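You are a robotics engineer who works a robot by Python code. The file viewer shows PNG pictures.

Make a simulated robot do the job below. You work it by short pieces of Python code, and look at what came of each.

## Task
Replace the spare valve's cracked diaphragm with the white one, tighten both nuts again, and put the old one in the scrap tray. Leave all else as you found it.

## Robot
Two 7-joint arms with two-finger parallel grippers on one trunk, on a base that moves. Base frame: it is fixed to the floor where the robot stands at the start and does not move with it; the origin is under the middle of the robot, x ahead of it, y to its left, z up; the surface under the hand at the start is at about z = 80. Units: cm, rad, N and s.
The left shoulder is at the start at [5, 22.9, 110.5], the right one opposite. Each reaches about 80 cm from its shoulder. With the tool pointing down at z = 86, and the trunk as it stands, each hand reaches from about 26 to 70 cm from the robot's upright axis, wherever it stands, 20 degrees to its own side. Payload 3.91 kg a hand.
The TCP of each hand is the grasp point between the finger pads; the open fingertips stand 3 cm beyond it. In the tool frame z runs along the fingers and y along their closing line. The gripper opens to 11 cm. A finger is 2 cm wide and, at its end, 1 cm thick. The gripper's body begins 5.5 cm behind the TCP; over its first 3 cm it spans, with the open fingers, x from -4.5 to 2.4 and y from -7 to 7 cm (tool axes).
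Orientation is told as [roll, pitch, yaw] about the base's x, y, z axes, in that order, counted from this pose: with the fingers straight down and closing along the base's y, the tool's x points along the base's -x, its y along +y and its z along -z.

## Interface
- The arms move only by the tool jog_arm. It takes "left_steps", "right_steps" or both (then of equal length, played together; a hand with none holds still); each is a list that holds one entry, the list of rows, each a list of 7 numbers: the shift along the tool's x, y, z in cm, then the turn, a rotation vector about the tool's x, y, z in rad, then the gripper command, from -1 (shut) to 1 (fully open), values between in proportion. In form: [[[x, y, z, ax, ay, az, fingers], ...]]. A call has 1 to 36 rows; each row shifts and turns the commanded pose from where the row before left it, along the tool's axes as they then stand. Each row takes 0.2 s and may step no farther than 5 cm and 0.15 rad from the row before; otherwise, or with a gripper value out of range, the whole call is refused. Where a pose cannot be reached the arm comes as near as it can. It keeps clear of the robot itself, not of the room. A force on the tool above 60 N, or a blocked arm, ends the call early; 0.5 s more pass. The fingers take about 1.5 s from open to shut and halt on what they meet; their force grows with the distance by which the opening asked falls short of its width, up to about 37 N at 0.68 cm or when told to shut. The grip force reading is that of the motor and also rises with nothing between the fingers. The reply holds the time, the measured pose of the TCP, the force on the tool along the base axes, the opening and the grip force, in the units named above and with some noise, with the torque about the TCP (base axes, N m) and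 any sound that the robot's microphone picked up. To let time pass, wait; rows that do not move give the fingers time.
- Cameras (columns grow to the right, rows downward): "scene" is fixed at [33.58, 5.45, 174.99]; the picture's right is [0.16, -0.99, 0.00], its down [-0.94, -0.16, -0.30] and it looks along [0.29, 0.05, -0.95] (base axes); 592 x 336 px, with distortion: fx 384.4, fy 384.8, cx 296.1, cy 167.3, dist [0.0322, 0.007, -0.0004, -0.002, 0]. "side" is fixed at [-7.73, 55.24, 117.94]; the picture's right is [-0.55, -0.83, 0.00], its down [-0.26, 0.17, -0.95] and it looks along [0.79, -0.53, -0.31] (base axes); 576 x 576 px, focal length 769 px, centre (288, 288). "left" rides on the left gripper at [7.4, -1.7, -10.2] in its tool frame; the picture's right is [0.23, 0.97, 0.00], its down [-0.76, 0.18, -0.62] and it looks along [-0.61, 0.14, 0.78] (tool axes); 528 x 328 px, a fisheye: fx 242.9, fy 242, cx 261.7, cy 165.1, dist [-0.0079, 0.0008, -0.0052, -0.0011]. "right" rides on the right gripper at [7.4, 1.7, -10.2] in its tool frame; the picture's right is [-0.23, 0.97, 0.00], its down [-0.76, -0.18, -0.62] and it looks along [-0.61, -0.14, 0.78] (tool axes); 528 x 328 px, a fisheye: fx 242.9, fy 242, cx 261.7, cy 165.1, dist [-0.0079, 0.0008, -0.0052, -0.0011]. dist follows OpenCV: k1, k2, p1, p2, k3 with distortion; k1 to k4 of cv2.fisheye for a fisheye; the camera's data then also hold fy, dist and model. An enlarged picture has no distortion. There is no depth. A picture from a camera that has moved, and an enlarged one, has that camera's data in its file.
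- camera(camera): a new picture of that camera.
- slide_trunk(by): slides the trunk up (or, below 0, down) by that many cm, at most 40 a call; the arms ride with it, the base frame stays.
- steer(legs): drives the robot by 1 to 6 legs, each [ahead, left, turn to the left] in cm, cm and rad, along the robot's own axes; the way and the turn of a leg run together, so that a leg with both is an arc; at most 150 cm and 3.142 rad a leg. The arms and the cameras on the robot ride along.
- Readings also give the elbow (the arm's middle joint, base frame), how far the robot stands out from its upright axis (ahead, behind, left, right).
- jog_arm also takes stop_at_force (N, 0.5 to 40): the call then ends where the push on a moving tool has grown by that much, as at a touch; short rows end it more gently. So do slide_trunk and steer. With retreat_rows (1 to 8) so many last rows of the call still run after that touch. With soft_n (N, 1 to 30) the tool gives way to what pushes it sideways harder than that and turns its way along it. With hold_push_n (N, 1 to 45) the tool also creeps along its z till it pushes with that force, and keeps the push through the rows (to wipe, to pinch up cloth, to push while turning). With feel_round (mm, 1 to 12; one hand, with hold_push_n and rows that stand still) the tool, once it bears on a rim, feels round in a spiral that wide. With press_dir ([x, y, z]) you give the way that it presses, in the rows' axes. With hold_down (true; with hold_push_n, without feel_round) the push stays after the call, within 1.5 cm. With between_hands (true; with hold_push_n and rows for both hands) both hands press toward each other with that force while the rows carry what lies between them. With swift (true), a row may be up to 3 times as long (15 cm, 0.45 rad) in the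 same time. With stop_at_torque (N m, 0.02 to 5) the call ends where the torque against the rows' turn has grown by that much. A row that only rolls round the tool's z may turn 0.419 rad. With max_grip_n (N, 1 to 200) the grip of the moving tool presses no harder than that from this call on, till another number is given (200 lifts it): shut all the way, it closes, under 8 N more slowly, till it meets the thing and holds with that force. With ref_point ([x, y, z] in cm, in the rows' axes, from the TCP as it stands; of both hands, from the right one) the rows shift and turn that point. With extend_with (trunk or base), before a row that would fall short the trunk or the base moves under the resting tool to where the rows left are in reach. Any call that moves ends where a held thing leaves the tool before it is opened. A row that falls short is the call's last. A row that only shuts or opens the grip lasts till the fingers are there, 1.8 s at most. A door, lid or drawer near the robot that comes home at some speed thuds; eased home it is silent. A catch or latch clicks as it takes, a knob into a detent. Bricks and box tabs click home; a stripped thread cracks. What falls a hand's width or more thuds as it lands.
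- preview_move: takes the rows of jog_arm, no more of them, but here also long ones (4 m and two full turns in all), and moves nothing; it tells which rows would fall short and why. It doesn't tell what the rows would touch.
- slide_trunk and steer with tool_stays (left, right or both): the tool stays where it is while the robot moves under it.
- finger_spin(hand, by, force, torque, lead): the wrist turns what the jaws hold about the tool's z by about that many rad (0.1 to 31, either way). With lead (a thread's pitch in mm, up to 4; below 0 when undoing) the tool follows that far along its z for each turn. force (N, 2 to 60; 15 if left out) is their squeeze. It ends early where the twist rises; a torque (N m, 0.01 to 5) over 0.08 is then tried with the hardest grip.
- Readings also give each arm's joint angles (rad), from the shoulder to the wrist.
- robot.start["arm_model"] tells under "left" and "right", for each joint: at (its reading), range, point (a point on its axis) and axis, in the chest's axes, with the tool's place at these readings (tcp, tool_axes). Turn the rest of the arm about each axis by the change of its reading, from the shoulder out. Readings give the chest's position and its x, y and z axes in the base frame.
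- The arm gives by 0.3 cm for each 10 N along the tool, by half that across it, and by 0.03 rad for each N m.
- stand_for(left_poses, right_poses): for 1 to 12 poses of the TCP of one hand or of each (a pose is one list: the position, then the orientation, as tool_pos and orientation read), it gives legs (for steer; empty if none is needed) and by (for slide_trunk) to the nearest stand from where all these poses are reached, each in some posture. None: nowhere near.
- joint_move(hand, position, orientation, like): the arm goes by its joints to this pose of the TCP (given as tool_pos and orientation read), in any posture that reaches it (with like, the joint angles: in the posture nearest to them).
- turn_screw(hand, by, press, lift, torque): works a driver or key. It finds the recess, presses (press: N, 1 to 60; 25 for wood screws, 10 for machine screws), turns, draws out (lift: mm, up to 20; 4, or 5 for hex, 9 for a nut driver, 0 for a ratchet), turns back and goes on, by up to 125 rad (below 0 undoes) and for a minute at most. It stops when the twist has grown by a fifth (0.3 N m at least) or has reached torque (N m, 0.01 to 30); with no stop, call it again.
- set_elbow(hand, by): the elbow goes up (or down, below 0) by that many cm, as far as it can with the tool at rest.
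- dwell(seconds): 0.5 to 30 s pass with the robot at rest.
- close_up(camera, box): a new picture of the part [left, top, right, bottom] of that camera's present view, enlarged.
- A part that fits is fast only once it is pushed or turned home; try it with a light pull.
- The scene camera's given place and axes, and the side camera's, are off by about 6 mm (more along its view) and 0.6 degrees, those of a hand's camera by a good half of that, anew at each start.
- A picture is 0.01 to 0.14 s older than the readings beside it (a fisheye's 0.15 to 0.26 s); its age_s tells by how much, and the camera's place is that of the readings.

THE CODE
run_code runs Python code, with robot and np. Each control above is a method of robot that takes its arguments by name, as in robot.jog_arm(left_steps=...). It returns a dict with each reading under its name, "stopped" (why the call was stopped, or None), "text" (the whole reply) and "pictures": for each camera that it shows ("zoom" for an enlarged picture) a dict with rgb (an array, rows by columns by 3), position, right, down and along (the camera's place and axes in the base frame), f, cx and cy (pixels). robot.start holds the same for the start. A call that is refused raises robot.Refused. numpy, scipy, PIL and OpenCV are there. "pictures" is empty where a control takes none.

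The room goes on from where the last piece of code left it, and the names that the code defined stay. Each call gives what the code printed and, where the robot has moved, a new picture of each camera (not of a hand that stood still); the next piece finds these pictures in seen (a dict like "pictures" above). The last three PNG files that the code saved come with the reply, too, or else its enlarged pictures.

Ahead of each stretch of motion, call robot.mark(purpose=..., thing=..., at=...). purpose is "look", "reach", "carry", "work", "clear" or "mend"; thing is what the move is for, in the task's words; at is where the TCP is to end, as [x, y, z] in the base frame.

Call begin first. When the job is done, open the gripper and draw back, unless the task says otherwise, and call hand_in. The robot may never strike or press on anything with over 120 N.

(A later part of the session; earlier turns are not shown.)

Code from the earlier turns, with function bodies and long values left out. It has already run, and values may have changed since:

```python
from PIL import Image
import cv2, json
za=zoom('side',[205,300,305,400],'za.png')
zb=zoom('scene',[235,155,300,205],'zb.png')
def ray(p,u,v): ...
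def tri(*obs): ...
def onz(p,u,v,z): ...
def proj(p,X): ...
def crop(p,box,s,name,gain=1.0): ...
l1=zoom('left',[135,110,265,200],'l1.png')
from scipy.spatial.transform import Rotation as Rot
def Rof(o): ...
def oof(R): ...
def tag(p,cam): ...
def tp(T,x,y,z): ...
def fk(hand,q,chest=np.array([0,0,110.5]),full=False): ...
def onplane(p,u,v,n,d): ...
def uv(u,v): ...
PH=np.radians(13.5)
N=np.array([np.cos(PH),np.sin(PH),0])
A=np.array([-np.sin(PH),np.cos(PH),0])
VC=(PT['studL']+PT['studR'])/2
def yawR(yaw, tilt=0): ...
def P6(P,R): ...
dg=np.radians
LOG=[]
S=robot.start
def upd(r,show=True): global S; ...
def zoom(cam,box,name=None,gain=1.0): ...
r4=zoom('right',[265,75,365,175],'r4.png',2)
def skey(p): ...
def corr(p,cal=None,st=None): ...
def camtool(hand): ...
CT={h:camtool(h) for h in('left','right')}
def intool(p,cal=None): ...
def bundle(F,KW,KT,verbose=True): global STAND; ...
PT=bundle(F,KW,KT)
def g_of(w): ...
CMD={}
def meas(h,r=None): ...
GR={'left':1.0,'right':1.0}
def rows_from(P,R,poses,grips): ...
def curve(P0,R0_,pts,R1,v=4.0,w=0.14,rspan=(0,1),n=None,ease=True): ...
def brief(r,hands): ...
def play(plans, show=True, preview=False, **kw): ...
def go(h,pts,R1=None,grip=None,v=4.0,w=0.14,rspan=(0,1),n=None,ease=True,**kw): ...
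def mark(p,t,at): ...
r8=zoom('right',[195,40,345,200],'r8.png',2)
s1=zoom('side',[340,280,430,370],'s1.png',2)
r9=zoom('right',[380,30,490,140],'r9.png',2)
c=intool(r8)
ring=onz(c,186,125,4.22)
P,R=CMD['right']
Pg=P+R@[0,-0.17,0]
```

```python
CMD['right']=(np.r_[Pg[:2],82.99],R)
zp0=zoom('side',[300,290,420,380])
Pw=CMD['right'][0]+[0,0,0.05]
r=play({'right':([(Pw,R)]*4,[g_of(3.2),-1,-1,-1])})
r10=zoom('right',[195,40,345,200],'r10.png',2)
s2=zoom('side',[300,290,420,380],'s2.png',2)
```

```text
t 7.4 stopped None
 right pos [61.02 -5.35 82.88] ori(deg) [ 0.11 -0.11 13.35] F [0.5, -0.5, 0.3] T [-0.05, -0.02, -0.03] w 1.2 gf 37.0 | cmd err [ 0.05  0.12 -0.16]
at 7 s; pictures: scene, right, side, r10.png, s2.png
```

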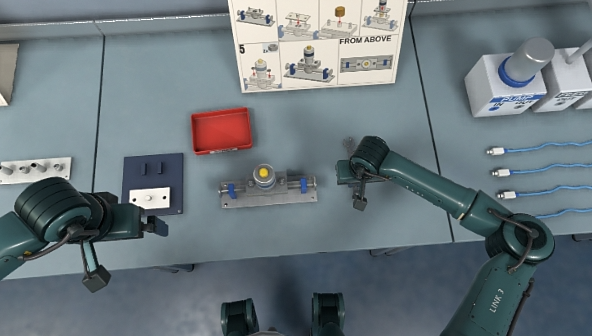

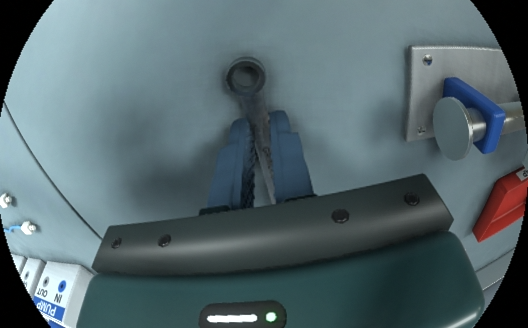

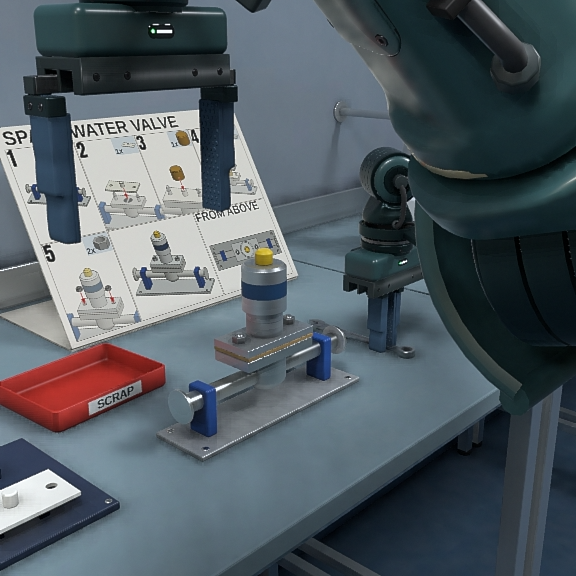

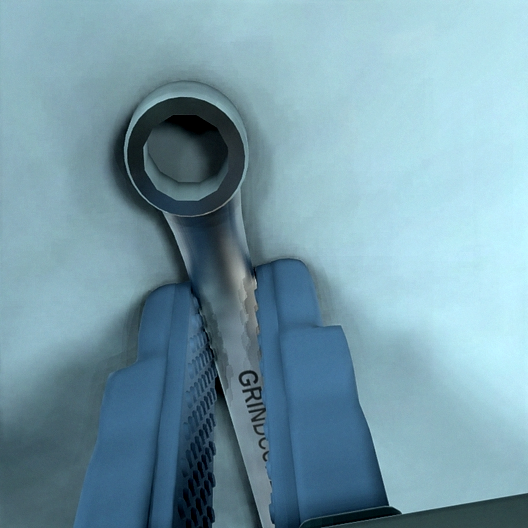

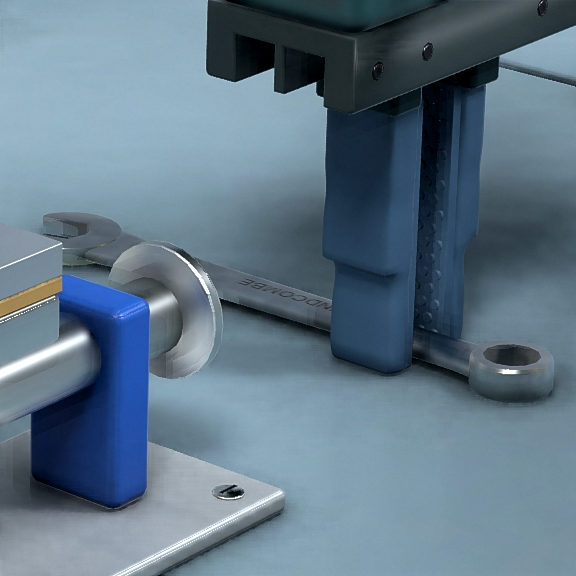

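```python
def hexpts(c,ang,z,r=0.7506): return [np.array([c[0]+r*np.cos(ang+k*np.pi/3),c[1]+r*np.sin(ang+k*np.pi/3),z]) for k in range(6)]
def overlay(p,polys,name=None,s=1,box=None,gain=True,cam=None):
    c=cam or corr(p);im=p['rgb'];box=box or (0,0,im.shape[1],im.shape[0]);box=[int(round(b)) for b in box]
    a=np.array(Image.fromarray(im).crop(box).resize((int((box[2]-box[0])*s),int((box[3]-box[1])*s)),Image.BICUBIC)).astype(float)
    if gain: lo,hi=np.percentile(a,0.5),np.percentile(a,99.5);a=(a-lo)/(hi-lo)*255
    a=np.clip(a,0,255).astype(np.uint8).copy()
    cols=[(255,0,0),(0,255,0),(255,255,0),(255,0,255),(0,255,255)]
    for i,poly in enumerate(polys):
        q=np.array([(proj(c,X)+0.5-box[:2])*s-0.5 for X in poly])
        if len(q)==1: cv2.drawMarker(a,tuple(int(round(x)) for x in q[0]),cols[i%5],cv2.MARKER_CROSS,9,1)
        else: cv2.polylines(a,[np.round(q*16).astype(np.int32)],True,cols[i%5],1,cv2.LINE_AA,4)
    if name: Image.fromarray(a).save(name)
    return a
def around(p,X,h,cam=None):
    u,v=proj(cam or corr(p),X);return (u-h,v-h,u+h,v+h)
sL,sR=PT['studL'].copy(),PT['studR'].copy()
ims=[]
for p,sx,h in[(r4,sR,50),(za,sR,60),(zb,sR,35),(za,sL,60),(zb,sL,35),(l1,sL,30)]:
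    ims.append(cv2.resize(overlay(p,[hexpts(sx,PH,89.25),hexpts(sx,PH,88.6)],s=180/h,box=around(p,np.r_[sx[:2],89.1],h)),(360,360)))
Image.fromarray(np.vstack([np.hstack(ims[:3]),np.hstack(ims[3:])])).save('o.png')
```

```text
at 7 s; pictures: o.png
```

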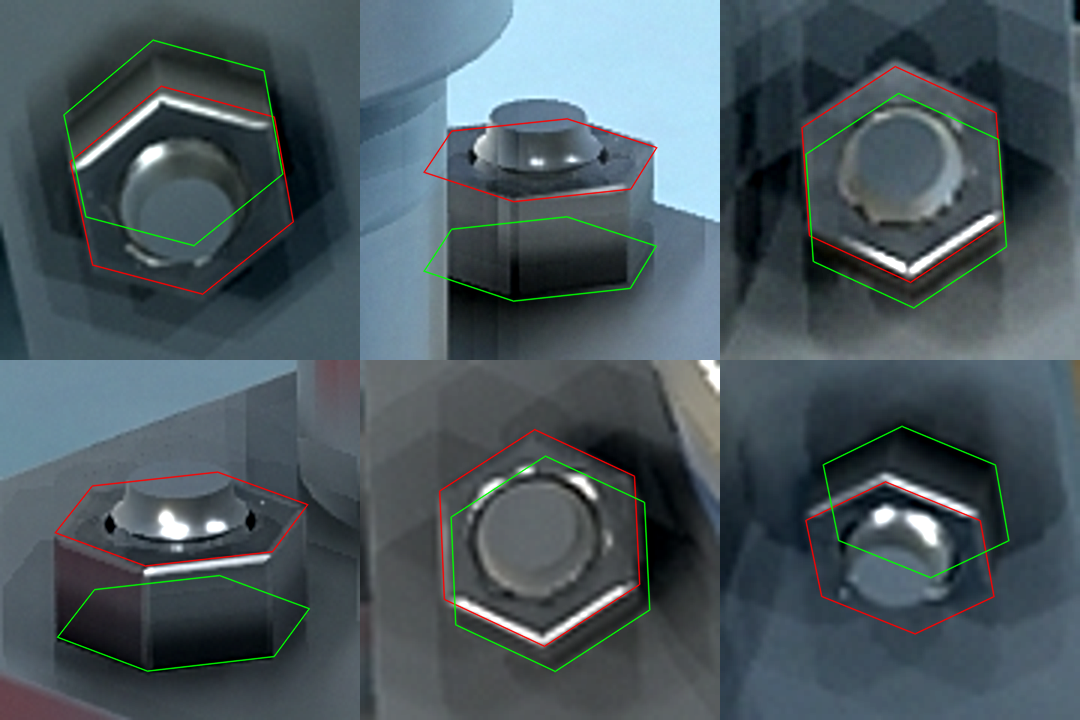

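```python
WPOSE=(CMD['right'][0].copy(),CMD['right'][1].copy())
JAW=np.array([-11.42,0,2.75])   # nut centre in the jaw, tool frame
def dirv(a): return np.array([np.cos(a),np.sin(a),0.])
def wpose(c,jang,back,z):
    R=yawR(jang-dg(15));P=np.array(c,float)-back*dirv(jang)-R@JAW;P[2]=z;return P,R
P1,R1=wpose(sR,PH,2.4,91.9)
P0=CMD['right'][0]
pts=[P0+[0,0,6],[52,-3,93.5],[41.5,6,92.6],P1-1.5*N+[0,0,0.1],P1]
poses=curve(*CMD['right'],pts,R1,v=3.6,rspan=(0.15,0.9))
for P,R in poses: print(P,P+R@JAW)
play({'right':(poses,None)},preview=True)
```

```text
[60.88 -5.45 84.68] [71.98 -2.76 81.93]
[60.   -5.2  87.81] [71.1  -2.52 85.06]
[57.99 -4.65 90.31] [69.17 -2.3  87.56]
[55.22 -3.83 91.84] [66.47 -1.85 89.09]
[52.36 -2.5  92.72] [63.67 -0.9  89.97]
[49.62 -0.75 93.09] [60.97  0.47 90.34]
[47.03  1.26 93.07] [58.42  2.11 90.32]
[44.61  3.47 92.85] [56.02  3.94 90.1 ]
[42.49  5.95 92.6 ] [53.91  6.05 89.85]
[41.27  8.94 92.29] [52.68  8.65 89.54]
[41.62 11.32 92.01] [53.04 11.02 89.26]
[42.51 11.98 91.9 ] [53.93 11.69 89.15]
12 rows: every row is in reach
at 7 s; pictures: scene, side
```

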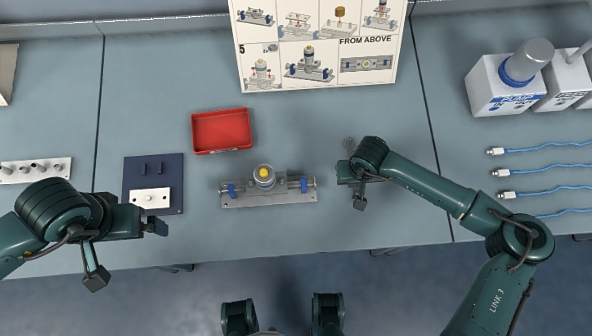

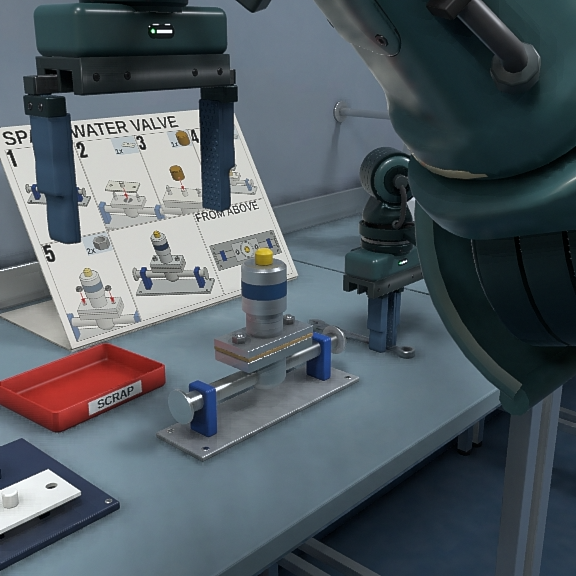

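```python
P1[2]=92.05
pts=[P0+[0,0,6],[52,-3,93.5],[41.5,6,92.8],P1-1.5*N+[0,0,0.1],P1]
mark('carry','wrench to the right nut',P1)
go('right',pts,R1,v=3.6,rspan=(0.15,0.9),show='full')
def zat(cam,X,h,name=None,gain=1):
    p=robot.camera(camera=cam)['pictures'][cam];p['cam']=cam
    u,v=proj(corr(p),X);H,W=p['rgb'].shape[:2];hy=h*335/592 if cam=='scene' else h
    box=[max(0,u-h),max(0,v-hy),min(W,u+h),min(H,v+hy)]
    return zoom(cam,box,name,gain)
s3=zat('side',sR-1.2*N,45,'s3.png',2)
c3=zat('scene',sR-1.2*N,36,'c3.png',2)
l5=zat('left',sR-1.2*N,30,'l5.png',2)
```

```text
t: 10.3
left_tool_pos: [38.14, 35.43, 109.2]
left_orientation: [-0.001, -0.001, 0.234]
left_force: [0.9, -0.2, -0.2]
left_torque: [-0.01, 0.01, -0.02]
left_grip_width: 11.01
left_grip_force: 0.1
left_joint angles: [-0.278, 2.34, 0.646, 2.082, -0.812, 1.414, -2.33]
left_elbow: [12.38, 50.51, 131.6]
right_tool_pos: [42.45, 11.99, 92.15]
right_orientation: [-0.001, 0.0, -0.024]
right_force: [0.1, 0.2, -0.5]
right_torque: [0.0, 0.02, 0.0]
right_grip_width: 1.19
right_grip_force: 37.0
right_joint angles: [1.527, 0.295, -1.506, 2.005, -1.587, 1.635, -1.176]
right_elbow: [51.76, -16.42, 109.22]
right joints allow a turn about the tool's z of: [4.189, -1.745]
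trunk travel left (down, up): [-32.7, 17.6]
robot x, y, heading: [9.96, 4.59, 0.236]
stands out: [40.3, 29.5, 51.6, 35.2]
chest position: [10.42, 4.34, 110.36]
chest axes: [[0.9723, 0.2336, 0.0001], [-0.2336, 0.9723, 0.0], [0.0, -0.0001, 1.0]]
at 10 s; pictures: scene, right, side, s3.png, c3.png, l5.png
```

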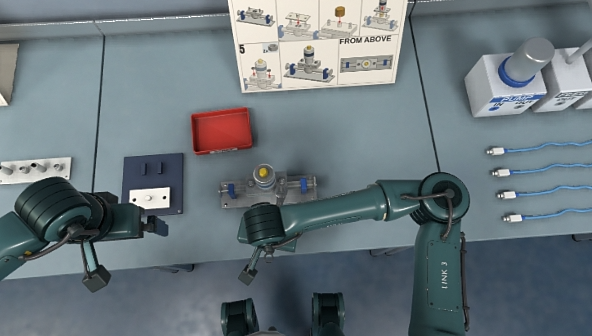

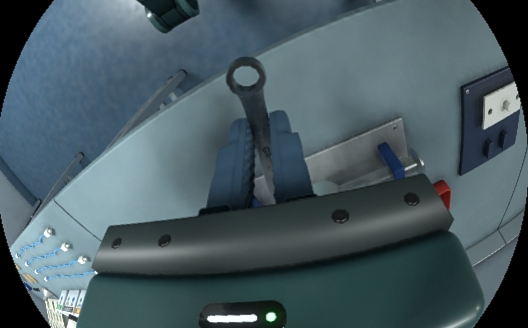

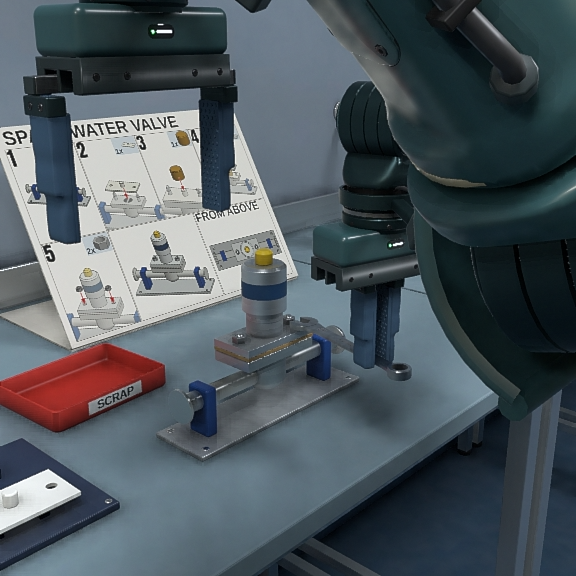

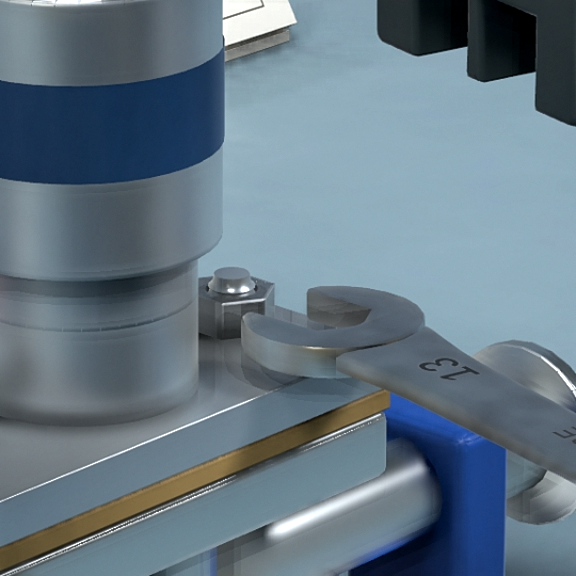

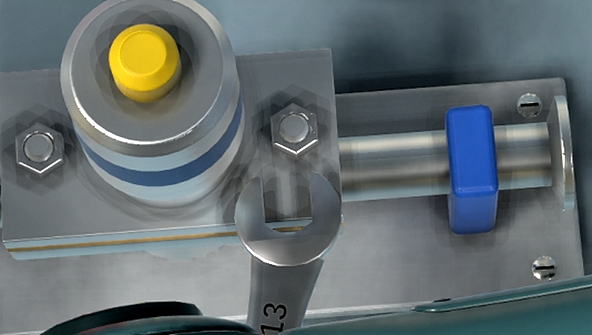

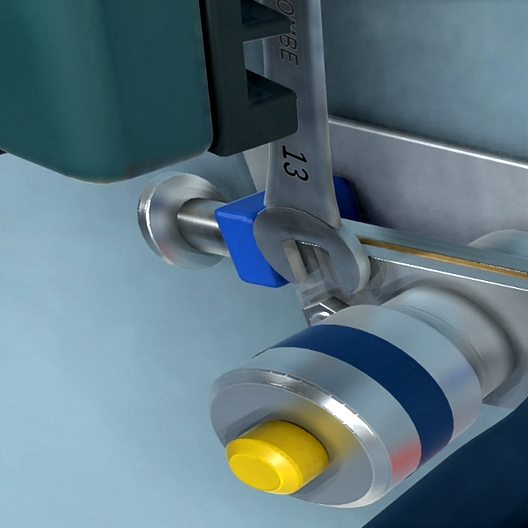

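```python
def jawpoly(c,ang,z,ext=0):
    u=dirv(ang);v=dirv(ang+np.pi/2);c=np.r_[c[:2],z]
    return [c+a*u+b*v for a,b in[(0.97+ext,0.665),(-0.385,0.665),(-0.77,0),(-0.385,-0.665),(0.97+ext,-0.665),(-0.385,-0.665),(-0.77,0),(-0.385,0.665)]]
P,R=CMD['right'];J=P+R@JAW;print(J)
c4=zat('scene',sR-1.2*N,14)
s4=zat('side',sR-1.2*N,25)
zt=J[2]+0.3
a=overlay(c4,[jawpoly(J,PH,zt),hexpts(sR,PH,89.22)],s=2,box=(140,0,450,335))
b=overlay(s4,[jawpoly(J,PH,zt),hexpts(sR,PH,89.22),jawpoly(J,PH,zt-0.6)],s=670/576)
Image.fromarray(np.hstack([a,b[:670]])).save('o.png')
```

```text
[53.93 11.69 89.3 ]
at 10 s; pictures: o.png
```

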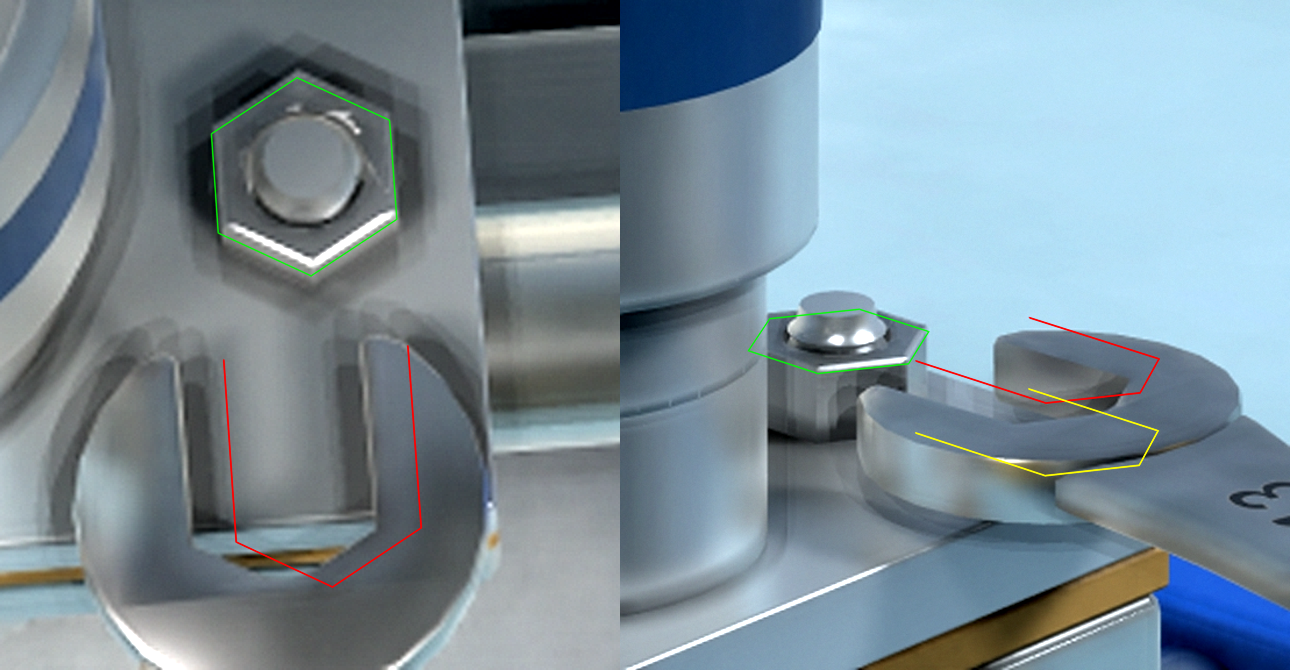

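```python
def unc(u,v,s,box): return (u+0.5)/s-0.5+box[0],(v+0.5)/s-0.5+box[1]
cs,ss=corr(c4),corr(s4);k=670/576
t1=tri((cs,*unc(363,340,2,(140,0))),(ss,*unc(996-620,341,k,(0,0))));print(t1)
t2=tri((cs,*unc(377,520,2,(140,0))),(ss,*unc(1127-620,378,k,(0,0))));print(t2)
zt=(t1[0][2]+t2[0][2])/2
q=[onz(cs,*unc(u,v,2,(140,0)),zt) for u,v in[(176,362),(191,540),(362,343),(377,522)]]
print([np.round([(x-sR)@N,(x-sR)@A],3) for x in q])
mid=(q[1]+q[3])/2;d=(q[0]+q[2])/2-mid;ang=np.arctan2(d[1],d[0]);Jm=mid+0.385*dirv(ang)
print(np.degrees(ang),Jm,zt,'tool:',R.T@(Jm-P))
nutc=onz(cs,*unc(305,172,2,(140,0)),89.22);print(nutc,sR)
```

```text
(array([55.04, 11.59, 89.47]), array([0.01, 0.01]))
(array([53.72, 11.26, 89.5 ]), array([0.02, 0.02]))
[array([-1.39,  1.01]), array([-2.72,  0.99]), array([-1.36, -0.34]), array([-2.69, -0.35])]
14.277773784227477 [53.93 12.02 89.48] 89.48308060970004 tool: [-11.41   0.33   2.57]
[56.29 12.24 89.22] [56.26 12.25 89.54]
at 10 s; pictures: none, as the robot has not moved
```

```python
JAW=np.array([-11.41,0.33,2.57]);JOFF=dg(15.9)
def wpose(c,jang,back,z):
    R=yawR(jang-JOFF);P=np.array(c,float)-back*dirv(jang)-R@JAW;P[2]=z;return P,R
nR=np.array([56.28,12.245,89.2]);ZW=91.79
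def play(plans,show=True,preview=False,**kw):
    n=max(len(p[0]) for p in plans.values());args={};full={}
    for h,(poses,gr) in plans.items():
        gr=[GR[h]]*len(poses) if gr is None else ([gr]*len(poses) if np.isscalar(gr) else list(gr))
        poses=list(poses)+[poses[-1]]*(n-len(poses));gr=gr+[gr[-1]]*(n-len(gr))
        args[h+'_steps']=[rows_from(*CMD[h],poses,gr)];full[h]=(poses,gr)
    if preview:
        print(n,'rows:',robot.preview_move(**args)['text']);return
    before={h:meas(h) for h in plans}
    r=upd(robot.jog_arm(**args,**kw),False)
    for h in plans:
        poses,gr=full[h]
        if not r['stopped']: CMD[h]=poses[-1];GR[h]=gr[-1];continue
        Pm,Rm=meas(h);Pm=Pm-(before[h][0]-CMD[h][0])*0.5
        seq=[CMD[h]]+poses;best=None
        for i in range(len(poses)):
            rv=Rot.from_matrix(seq[i+1][1]@seq[i][1].T).as_rotvec()
            for f in np.linspace(0,1,21):
                Pq=seq[i][0]*(1-f)+seq[i+1][0]*f;Rq=Rot.from_rotvec(rv*f).as_matrix()@seq[i][1]
                d=np.linalg.norm(Pq-Pm)**2+(10*Rot.from_matrix(Rq@Rm.T).magnitude())**2
                if best is None or d<best[0]: best=(d,Pq,Rq,gr[i])
        CMD[h]=(best[1],best[2]);GR[h]=best[3]
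    if show=='full': print(r['text'])
    elif show: brief(r,plans)
    return r
poses=[wpose(nR,PH,b,z) for b,z in[(2.1,ZW+0.08),(1.7,ZW),(1.3,ZW),(0.9,ZW),(0.5,ZW),(0.2,ZW),(0.03,ZW)]]
mark('work','right nut: set the wrench on',poses[-1][0])
play({'right':(poses,None)},stop_at_force=7)
c5=zat('scene',sR-0.6*N,16);s5=zat('side',sR-0.6*N,25)
def pair(c,s,pa=[],pb=[],name='o.png'):
    a=overlay(c,pa,s=2,box=(120,0,470,335));b=overlay(s,pb,s=670/s['rgb'].shape[0])
    n=min(len(a),len(b));Image.fromarray(np.hstack([a[:n],b[:n]])).save(name)
pair(c5,s5)
```

```text
t 12.0 stopped None
 right pos [44.83 12.37 91.7 ] ori(deg) [ 0.   -0.06 -2.23] F [-0.3, 0.0, -0.5] T [0.0, 0.07, -0.01] w 1.19 gf 37.0 | cmd err [-0.01 -0.02 -0.09]
at 12 s; pictures: scene, right, side, o.png
```

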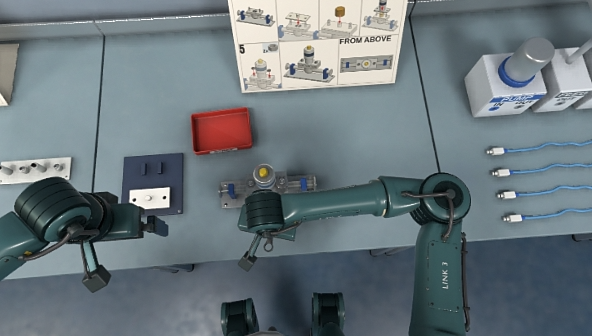

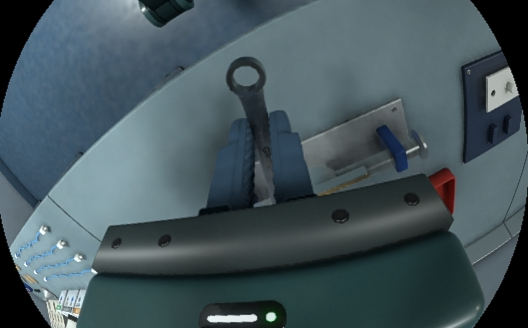

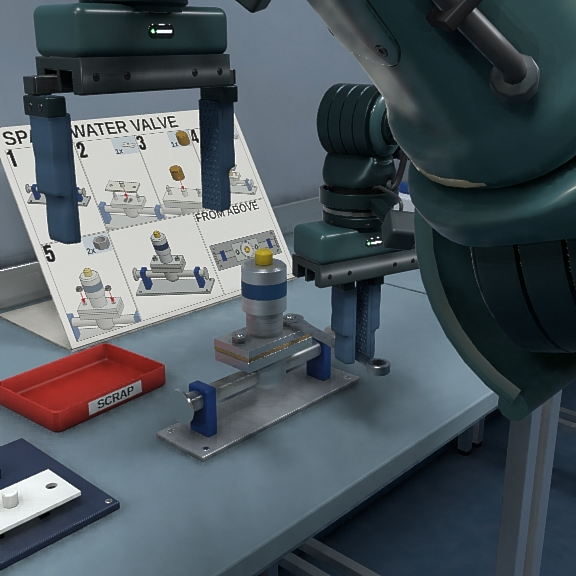

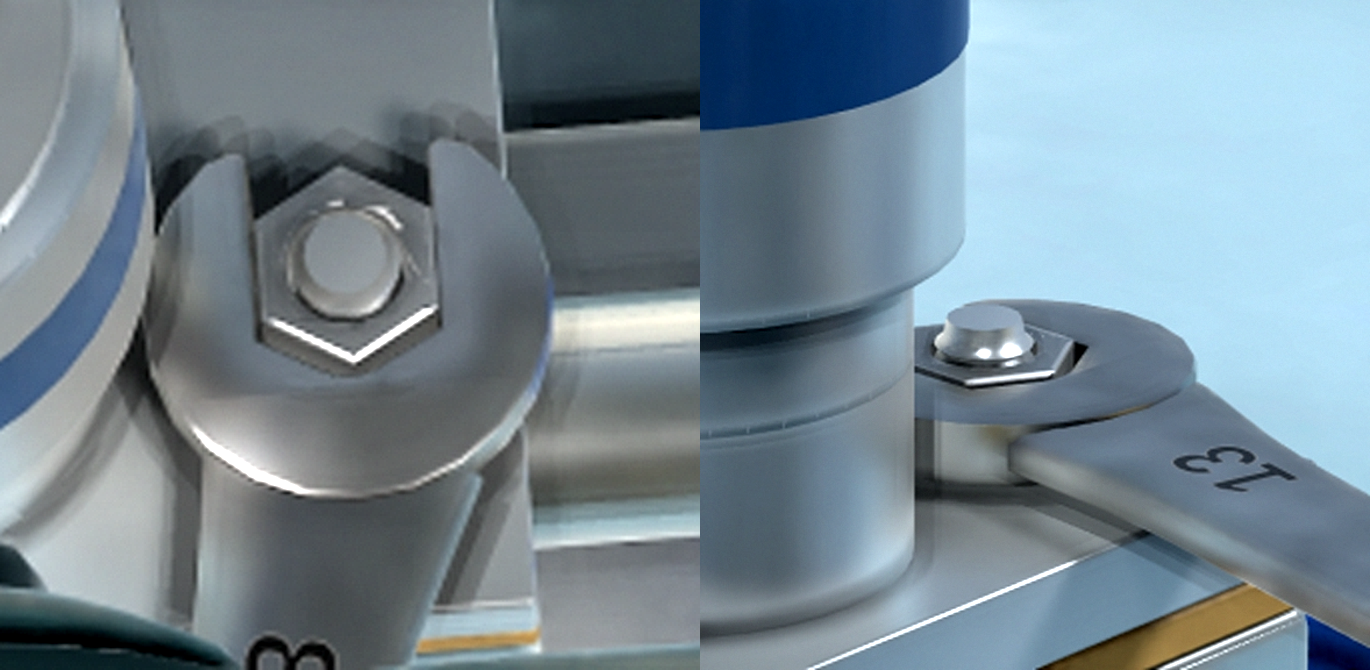

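```python
def tq(c,h='right'):
    Pm=np.array(S[h+'_tool_pos']);Fz=np.array(S[h+'_force']);T=np.array(S[h+'_torque'])
    return T[2]+np.cross((Pm-c)/100,Fz)[2]
JA=PH
def swing(c,a1,back=-0.02,step=4.0,z=None,**kw):
    global JA
    n=max(1,int(np.ceil(abs(a1-JA)/dg(step))))
    poses=[wpose(c,JA+(a1-JA)*(i+1)/n,back,z or ZW) for i in range(n)]
    r=play({'right':(poses,None)},show=False,**kw)
    JA=oof(CMD['right'][1])[2]+JOFF
    print('cmd %.1f meas %.1f torque %.2f'%(np.degrees(JA-PH),np.degrees(r['right_orientation'][2]+JOFF-PH),tq(c)),r['right_force'],r['right_torque'],r['right_grip_width'],r['stopped'],[l for l in r['text'].split('\n') if 'sound' in l or 'hear' in l])
    return r
mark('work','loosen the right nut',wpose(nR,PH+dg(60),0,ZW)[0])
for a in (4,8,12):
    r=swing(nR,PH+dg(a),step=2,stop_at_force=35)
    if r['stopped']: break
c5=zat('scene',sR-0.6*N,16);s5=zat('side',sR-0.6*N,25);pair(c5,s5)
```

```text
cmd 4.0 meas 4.0 torque 0.02 [-3.3, -1.1, 0.1] [-0.03, 0.04, -0.09] 1.19 None []
cmd 8.0 meas 8.1 torque -0.04 [-4.8, -0.7, 0.2] [0.02, 0.0, -0.05] 1.19 None []
cmd 12.0 meas 11.9 torque -0.08 [-2.7, -0.3, 0.3] [0.02, 0.05, -0.05] 1.19 None []
at 15 s; pictures: scene, right, side, o.png
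```

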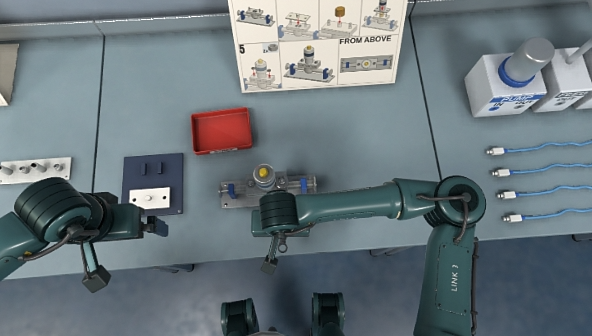

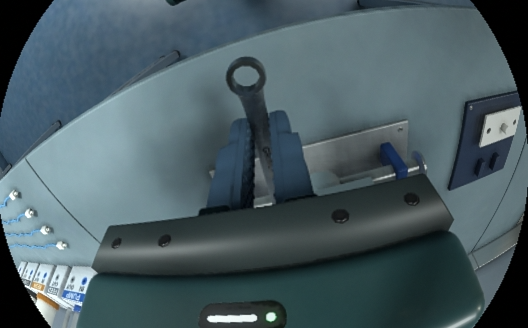

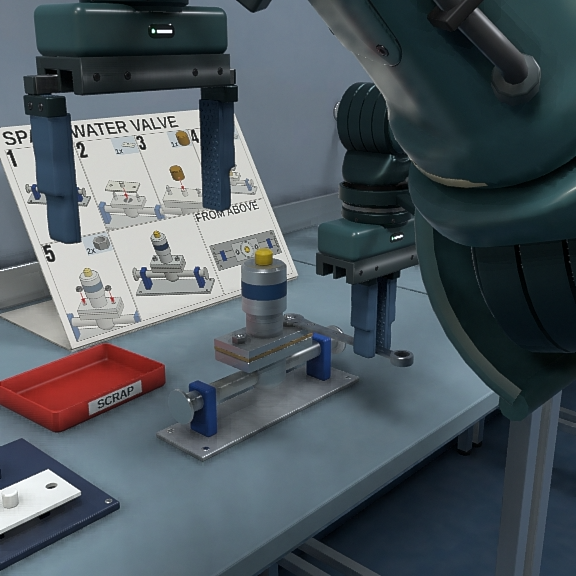

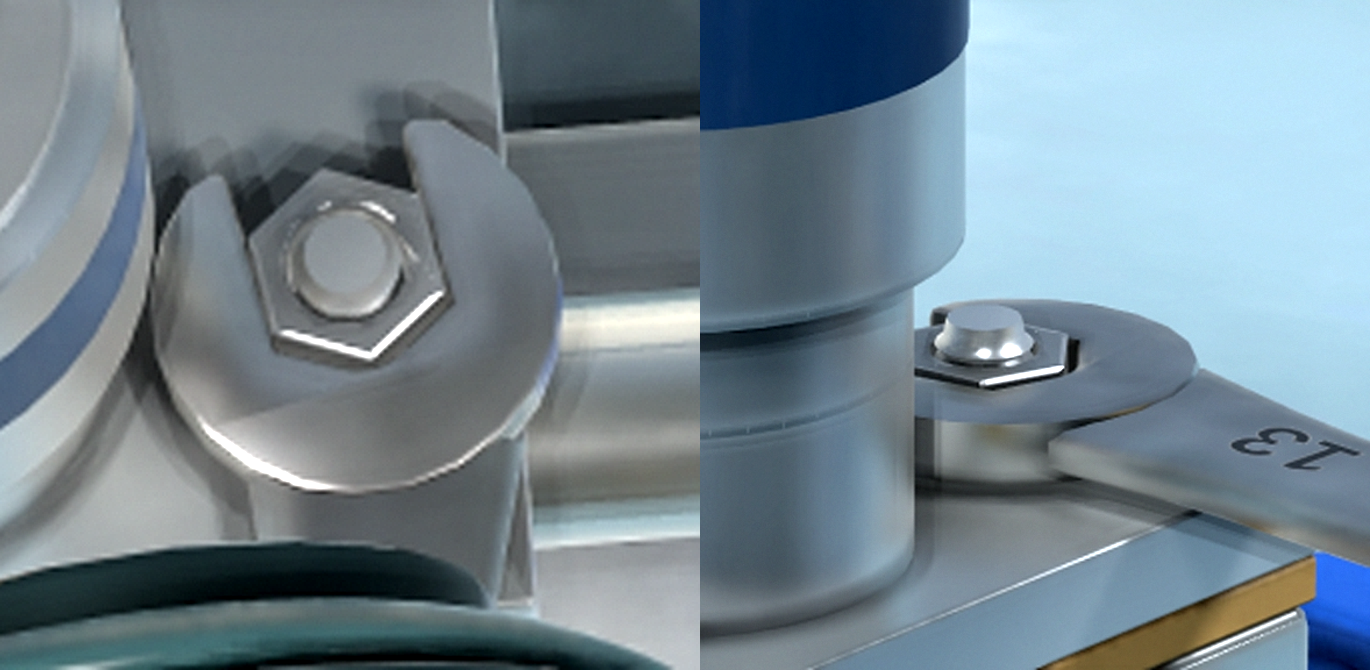

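```python
print(LOG[-3]['text'][-600:])
r=swing(nR,PH+dg(30),back=0.03,step=2,stop_at_force=2.5)
print(r['text'])
c5=zat('scene',sR-0.6*N,16);s5=zat('side',sR-0.6*N,25);pair(c5,s5)
```

```text
tool_pos: [44.74, 11.65, 91.81]
right_orientation: [0.0, 0.002, 0.028]
right_force: [-3.3, -1.1, 0.1]
right_torque: [-0.03, 0.04, -0.09]
right_grip_width: 1.19
right_grip_force: 37.1
right_joint angles: [1.522, 0.33, -1.51, 1.958, -1.593, 1.63, -1.307]
right_elbow: [51.48, -17.5, 109.25]
right joints allow a turn about the tool's z of: [4.363, -1.571]
trunk travel left (down, up): [-32.7, 17.6]
robot x, y, heading: [9.96, 4.59, 0.236]
stands out: [40.7, 29.5, 51.6, 36.3]
chest position: [10.4, 4.34, 110.36]
chest axes: [[0.9723, 0.2335, 0.0003], [-0.2335, 0.9723, 0.0], [-0.0003, -0.0001, 1.0]]
cmd 23.0 meas 23.2 torque 0.03 [-0.6, -2.9, -1.0] [-0.1, 0.1, -0.25] 1.19 stopped in row 7 (right hand): the force on the tool changed by as much as was asked; the commanded pose now lies on the row's line, as far along as the tool got []
t: 16.8
left_tool_pos: [38.15, 35.41, 109.21]
left_orientation: [-0.001, -0.001, 0.234]
left_force: [0.4, -0.1, 0.7]
left_torque: [-0.01, -0.01, -0.04]
left_grip_width: 11.01
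left_grip_force: 0.1
left_joint angles: [-0.278, 2.34, 0.646, 2.082, -0.812, 1.414, -2.33]
left_elbow: [12.38, 50.51, 131.6]
right_tool_pos: [45.62, 7.91, 91.72]
right_orientation: [-0.003, 0.0, 0.363]
right_force: [-0.6, -2.9, -1.0]
right_torque: [-0.1, 0.1, -0.25]
right_grip_width: 1.19
right_grip_force: 36.8
right_joint angles: [1.52, 0.456, -1.508, 2.047, -1.593, 1.632, -1.679]
right_elbow: [51.06, -21.33, 108.99]
right joints allow a turn about the tool's z of: [4.712, -1.222]
trunk travel left (down, up): [-32.4, 17.9]
robot x, y, heading: [9.96, 4.59, 0.236]
stands out: [39.9, 29.5, 51.6, 40.3]
chest position: [10.42, 4.32, 110.36]
chest axes: [[0.9724, 0.2335, 0.0001], [-0.2335, 0.9724, 0.0003], [0.0, -0.0003, 1.0]]
stopped in row 7 (right hand): the force on the tool changed by as much as was asked; the commanded pose now lies on the row's line, as far along as the tool got
at 17 s; pictures: scene, right, side, o.png
```

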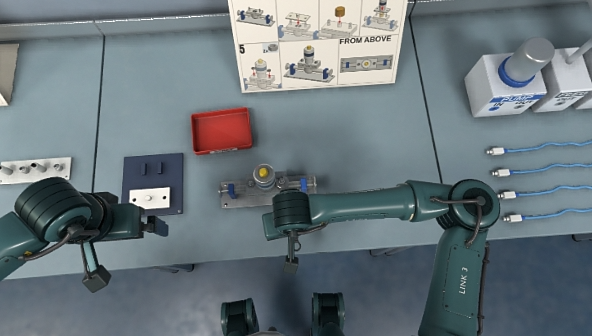

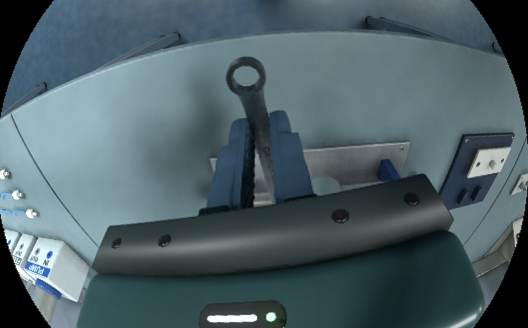

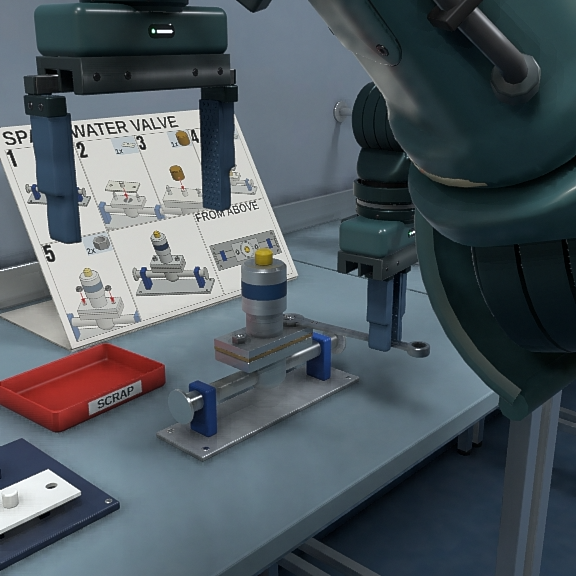

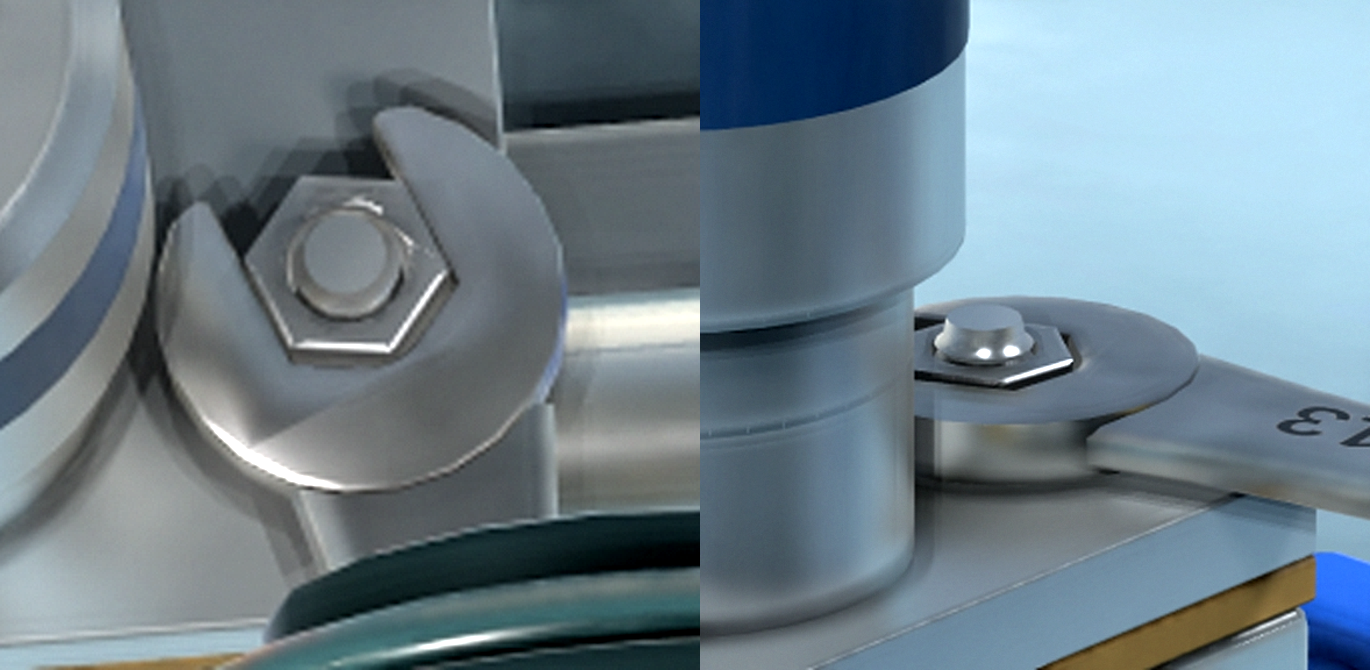

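```python
nL=np.array([54.63,19.21,89.2])
def vc(n,a): return np.r_[VC[:2],0]+n*N+a*A
VC=np.r_[(nL+nR)[:2]/2,88.6]
def jawpath(c0,a0,pts,a1,z0,zs,v=1.6,rspan=(0.2,0.8)):
    # path of the jaw centre (z = TCP height), jaw direction a0 -> a1
    Rs=yawR(a0-JOFF)
    cv=curve(np.r_[c0[:2],z0],Rs,[np.r_[p[:2],z] for p,z in zip(pts,zs)],yawR(a1-JOFF),v=v,w=0.1,rspan=rspan)
    out=[]
    for C,R in cv:
        P=C-R@JAW;P[2]=C[2];out.append((P,R))
    return out
c0=CMD['right'][0]+CMD['right'][1]@JAW
pre=[wpose(c0-0.06*A,JA,b,ZW) for b in(0.6,1.4)]
c1=pre[-1][0]+pre[-1][1]@JAW
poses=pre+jawpath(c1,JA,[c1-2.2*dirv(JA),vc(-4.5,-2),vc(-4.5,2),nL-3.6*N,nL-2.2*N],PH,ZW,[ZW+.1,ZW+.3,ZW+.3,ZW+.15,ZW+.05])
for P,R in poses: c=P+R@JAW-VC;print(round(c@N,2),round(c@A,2),round(np.degrees(oof(R)[2]+JOFF-PH),1))
mark('carry','wrench to the left nut',poses[-1][0])
play({'right':(poses,None)})
JA=PH
c6=zat('scene',nL-1.2*N,16);s6=zat('side',nL-1.2*N,28)
J=CMD['right'][0]+CMD['right'][1]@JAW
pair(c6,s6,[jawpoly(J,PH,J[2]),hexpts(nL,PH,89.2)],[jawpoly(J,PH,J[2]),hexpts(nL,PH,89.2)])
```

```text
-0.59 -3.88 23.0
-1.33 -4.2 23.0
-2.05 -4.44 23.0
-3.5 -4.19 23.0
-4.15 -2.82 18.1
-4.43 -1.32 13.0
-4.5 0.22 8.0
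-4.38 1.75 2.9
-3.77 3.12 0.0
-2.72 3.55 0.0
-2.19 3.58 0.0
t 19.4 stopped None
 right pos [40.94 18.93 91.83] ori(deg) [ 0.17  0.   -1.26] F [0.7, -0.5, -0.9] T [0.01, 0.05, -0.01] w 1.19 gf 37.3 | cmd err [-0.14  0.09 -0.01]
at 19 s; pictures: scene, right, side, o.png
```

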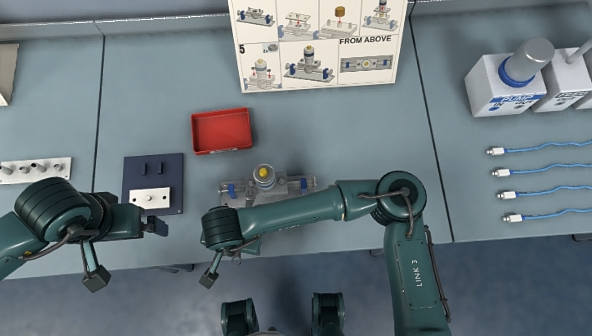

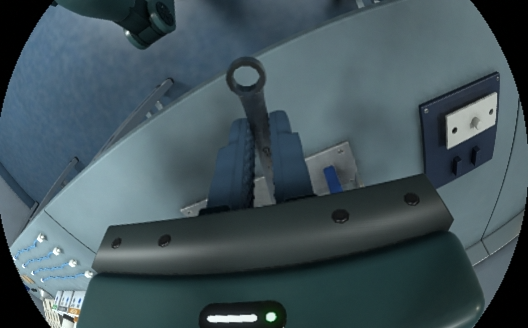

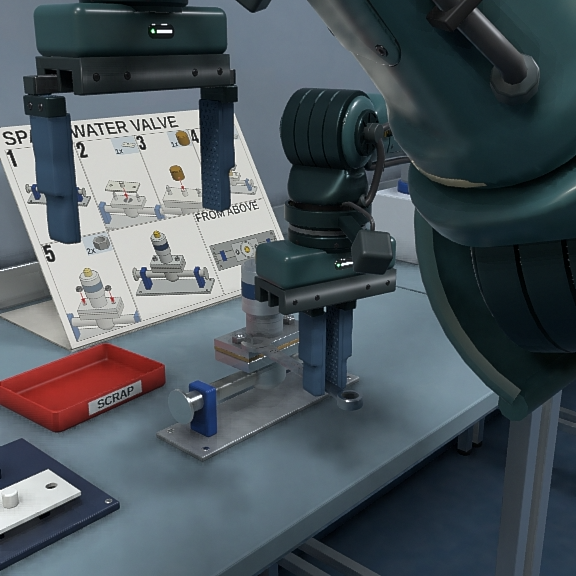

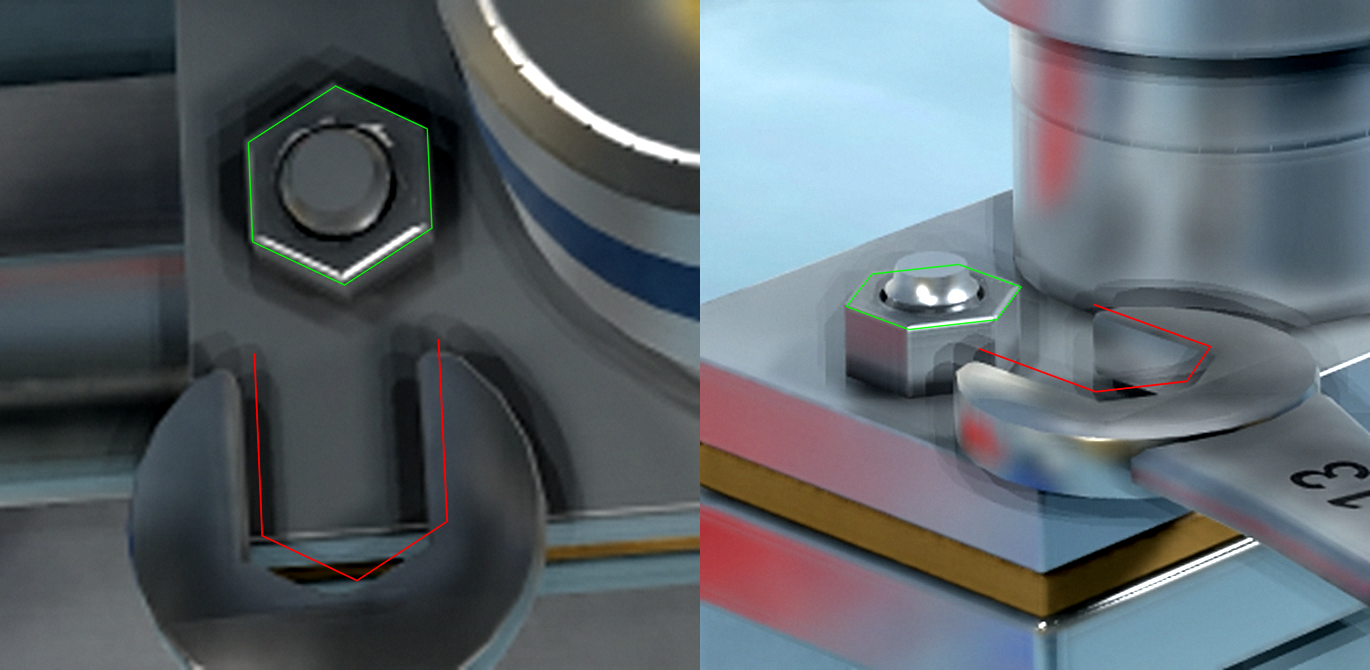

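```python
Jv=J+0.137*A-0.137*N
CMD['right']=(np.r_[S['right_tool_pos'][:2],CMD['right'][0][2]],yawR(S['right_orientation'][2]))
JAW=CMD['right'][1].T@(Jv-CMD['right'][0]);JOFF=dg(15.1);print(JAW)
poses=[wpose(nL,PH,b,ZW) for b in(2.0,1.6,1.2,0.8,0.45,0.15,0.02)]
mark('work','left nut: set the wrench on',poses[-1][0])
r=play({'right':(poses,None)},stop_at_force=7)
c6=zat('scene',nL-.6*N,16);s6=zat('side',nL-.6*N,28);pair(c6,s6)
```

```text
[-11.39   0.12   2.57]
t 21.1 stopped None
 right pos [43.22 19.28 91.83] ori(deg) [ 0.17  0.06 -1.49] F [-1.3, 0.9, -1.3] T [0.04, 0.09, 0.04] w 1.19 gf 37.0 | cmd err [-0.01 -0.13  0.04]
at 21 s; pictures: scene, right, side, o.png
```

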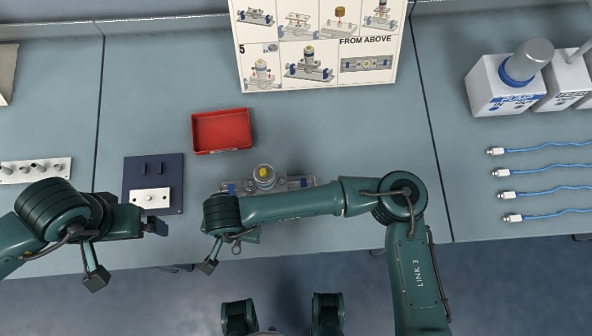

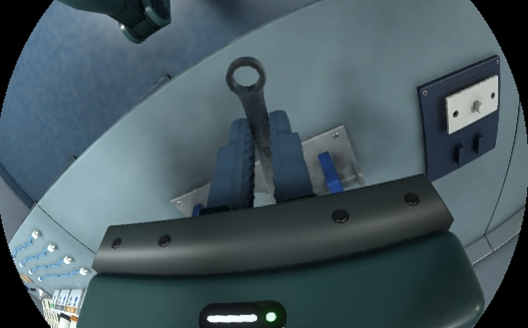

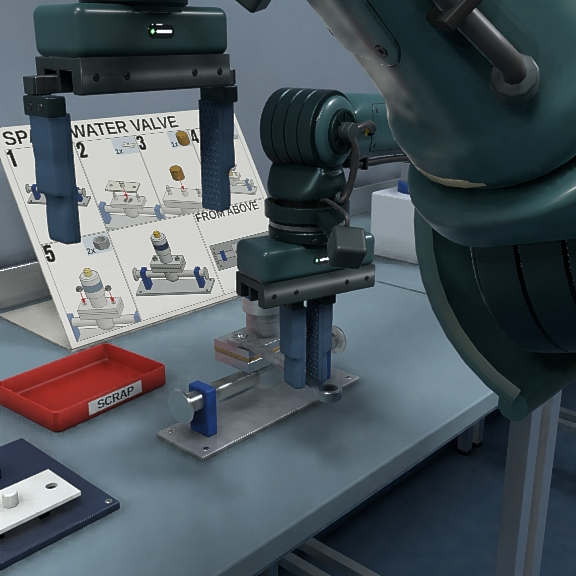

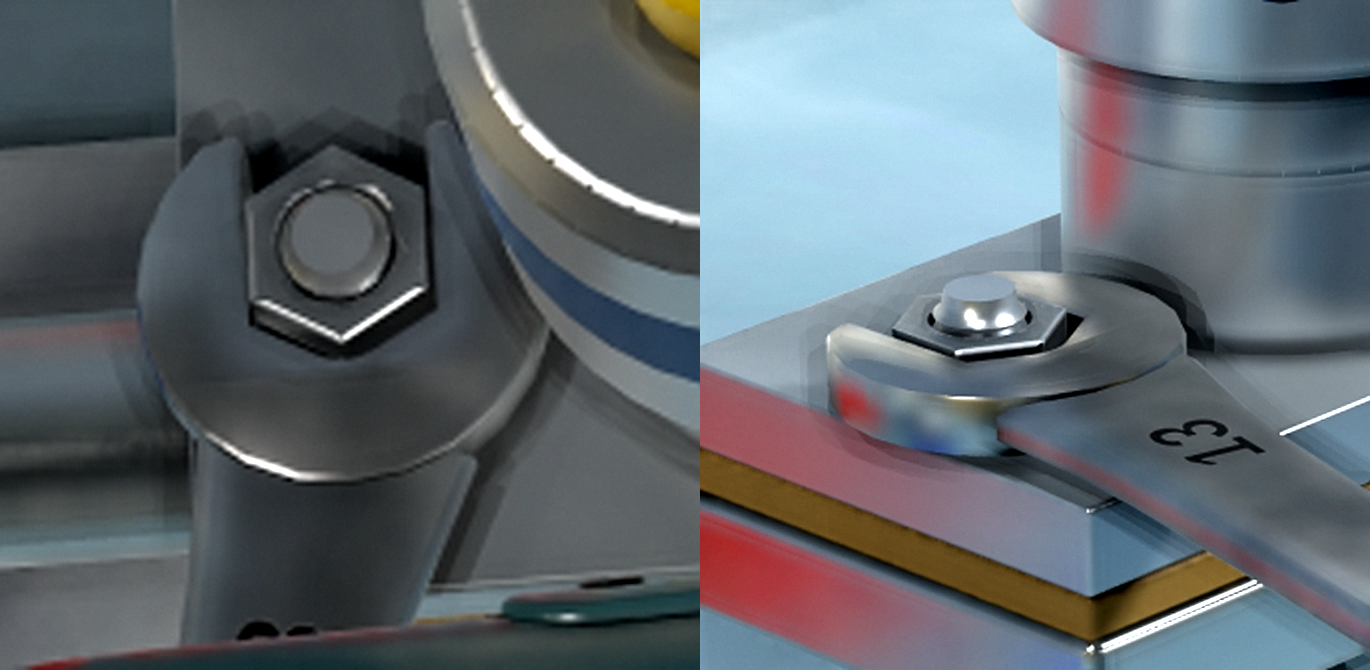

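```python
mark('work','loosen the left nut',wpose(nL,PH+dg(25),0,ZW)[0])
for a in (1,2,3,4,5):
    r=swing(nL,PH+dg(a),back=0.04,step=1)
c6=zat('scene',nL-.6*N,16);s6=zat('side',nL-.6*N,28);pair(c6,s6)
```

```text
cmd 1.0 meas 0.9 torque 0.01 [-0.1, -0.1, -1.2] [0.02, 0.03, 0.0] 1.19 None []
cmd 2.0 meas 1.9 torque -0.05 [-1.2, 0.8, -0.2] [0.04, 0.0, 0.05] 1.19 None []
cmd 3.0 meas 2.9 torque -0.02 [-1.0, 1.2, 0.6] [0.05, 0.03, 0.12] 1.19 None []
cmd 4.0 meas 4.0 torque -0.08 [-1.0, 0.3, 0.0] [0.01, -0.01, -0.04] 1.19 None []
cmd 5.0 meas 5.1 torque 0.08 [-0.5, -0.8, -0.7] [0.0, -0.06, -0.01] 1.19 None []
at 25 s; pictures: scene, right, side, o.png
```

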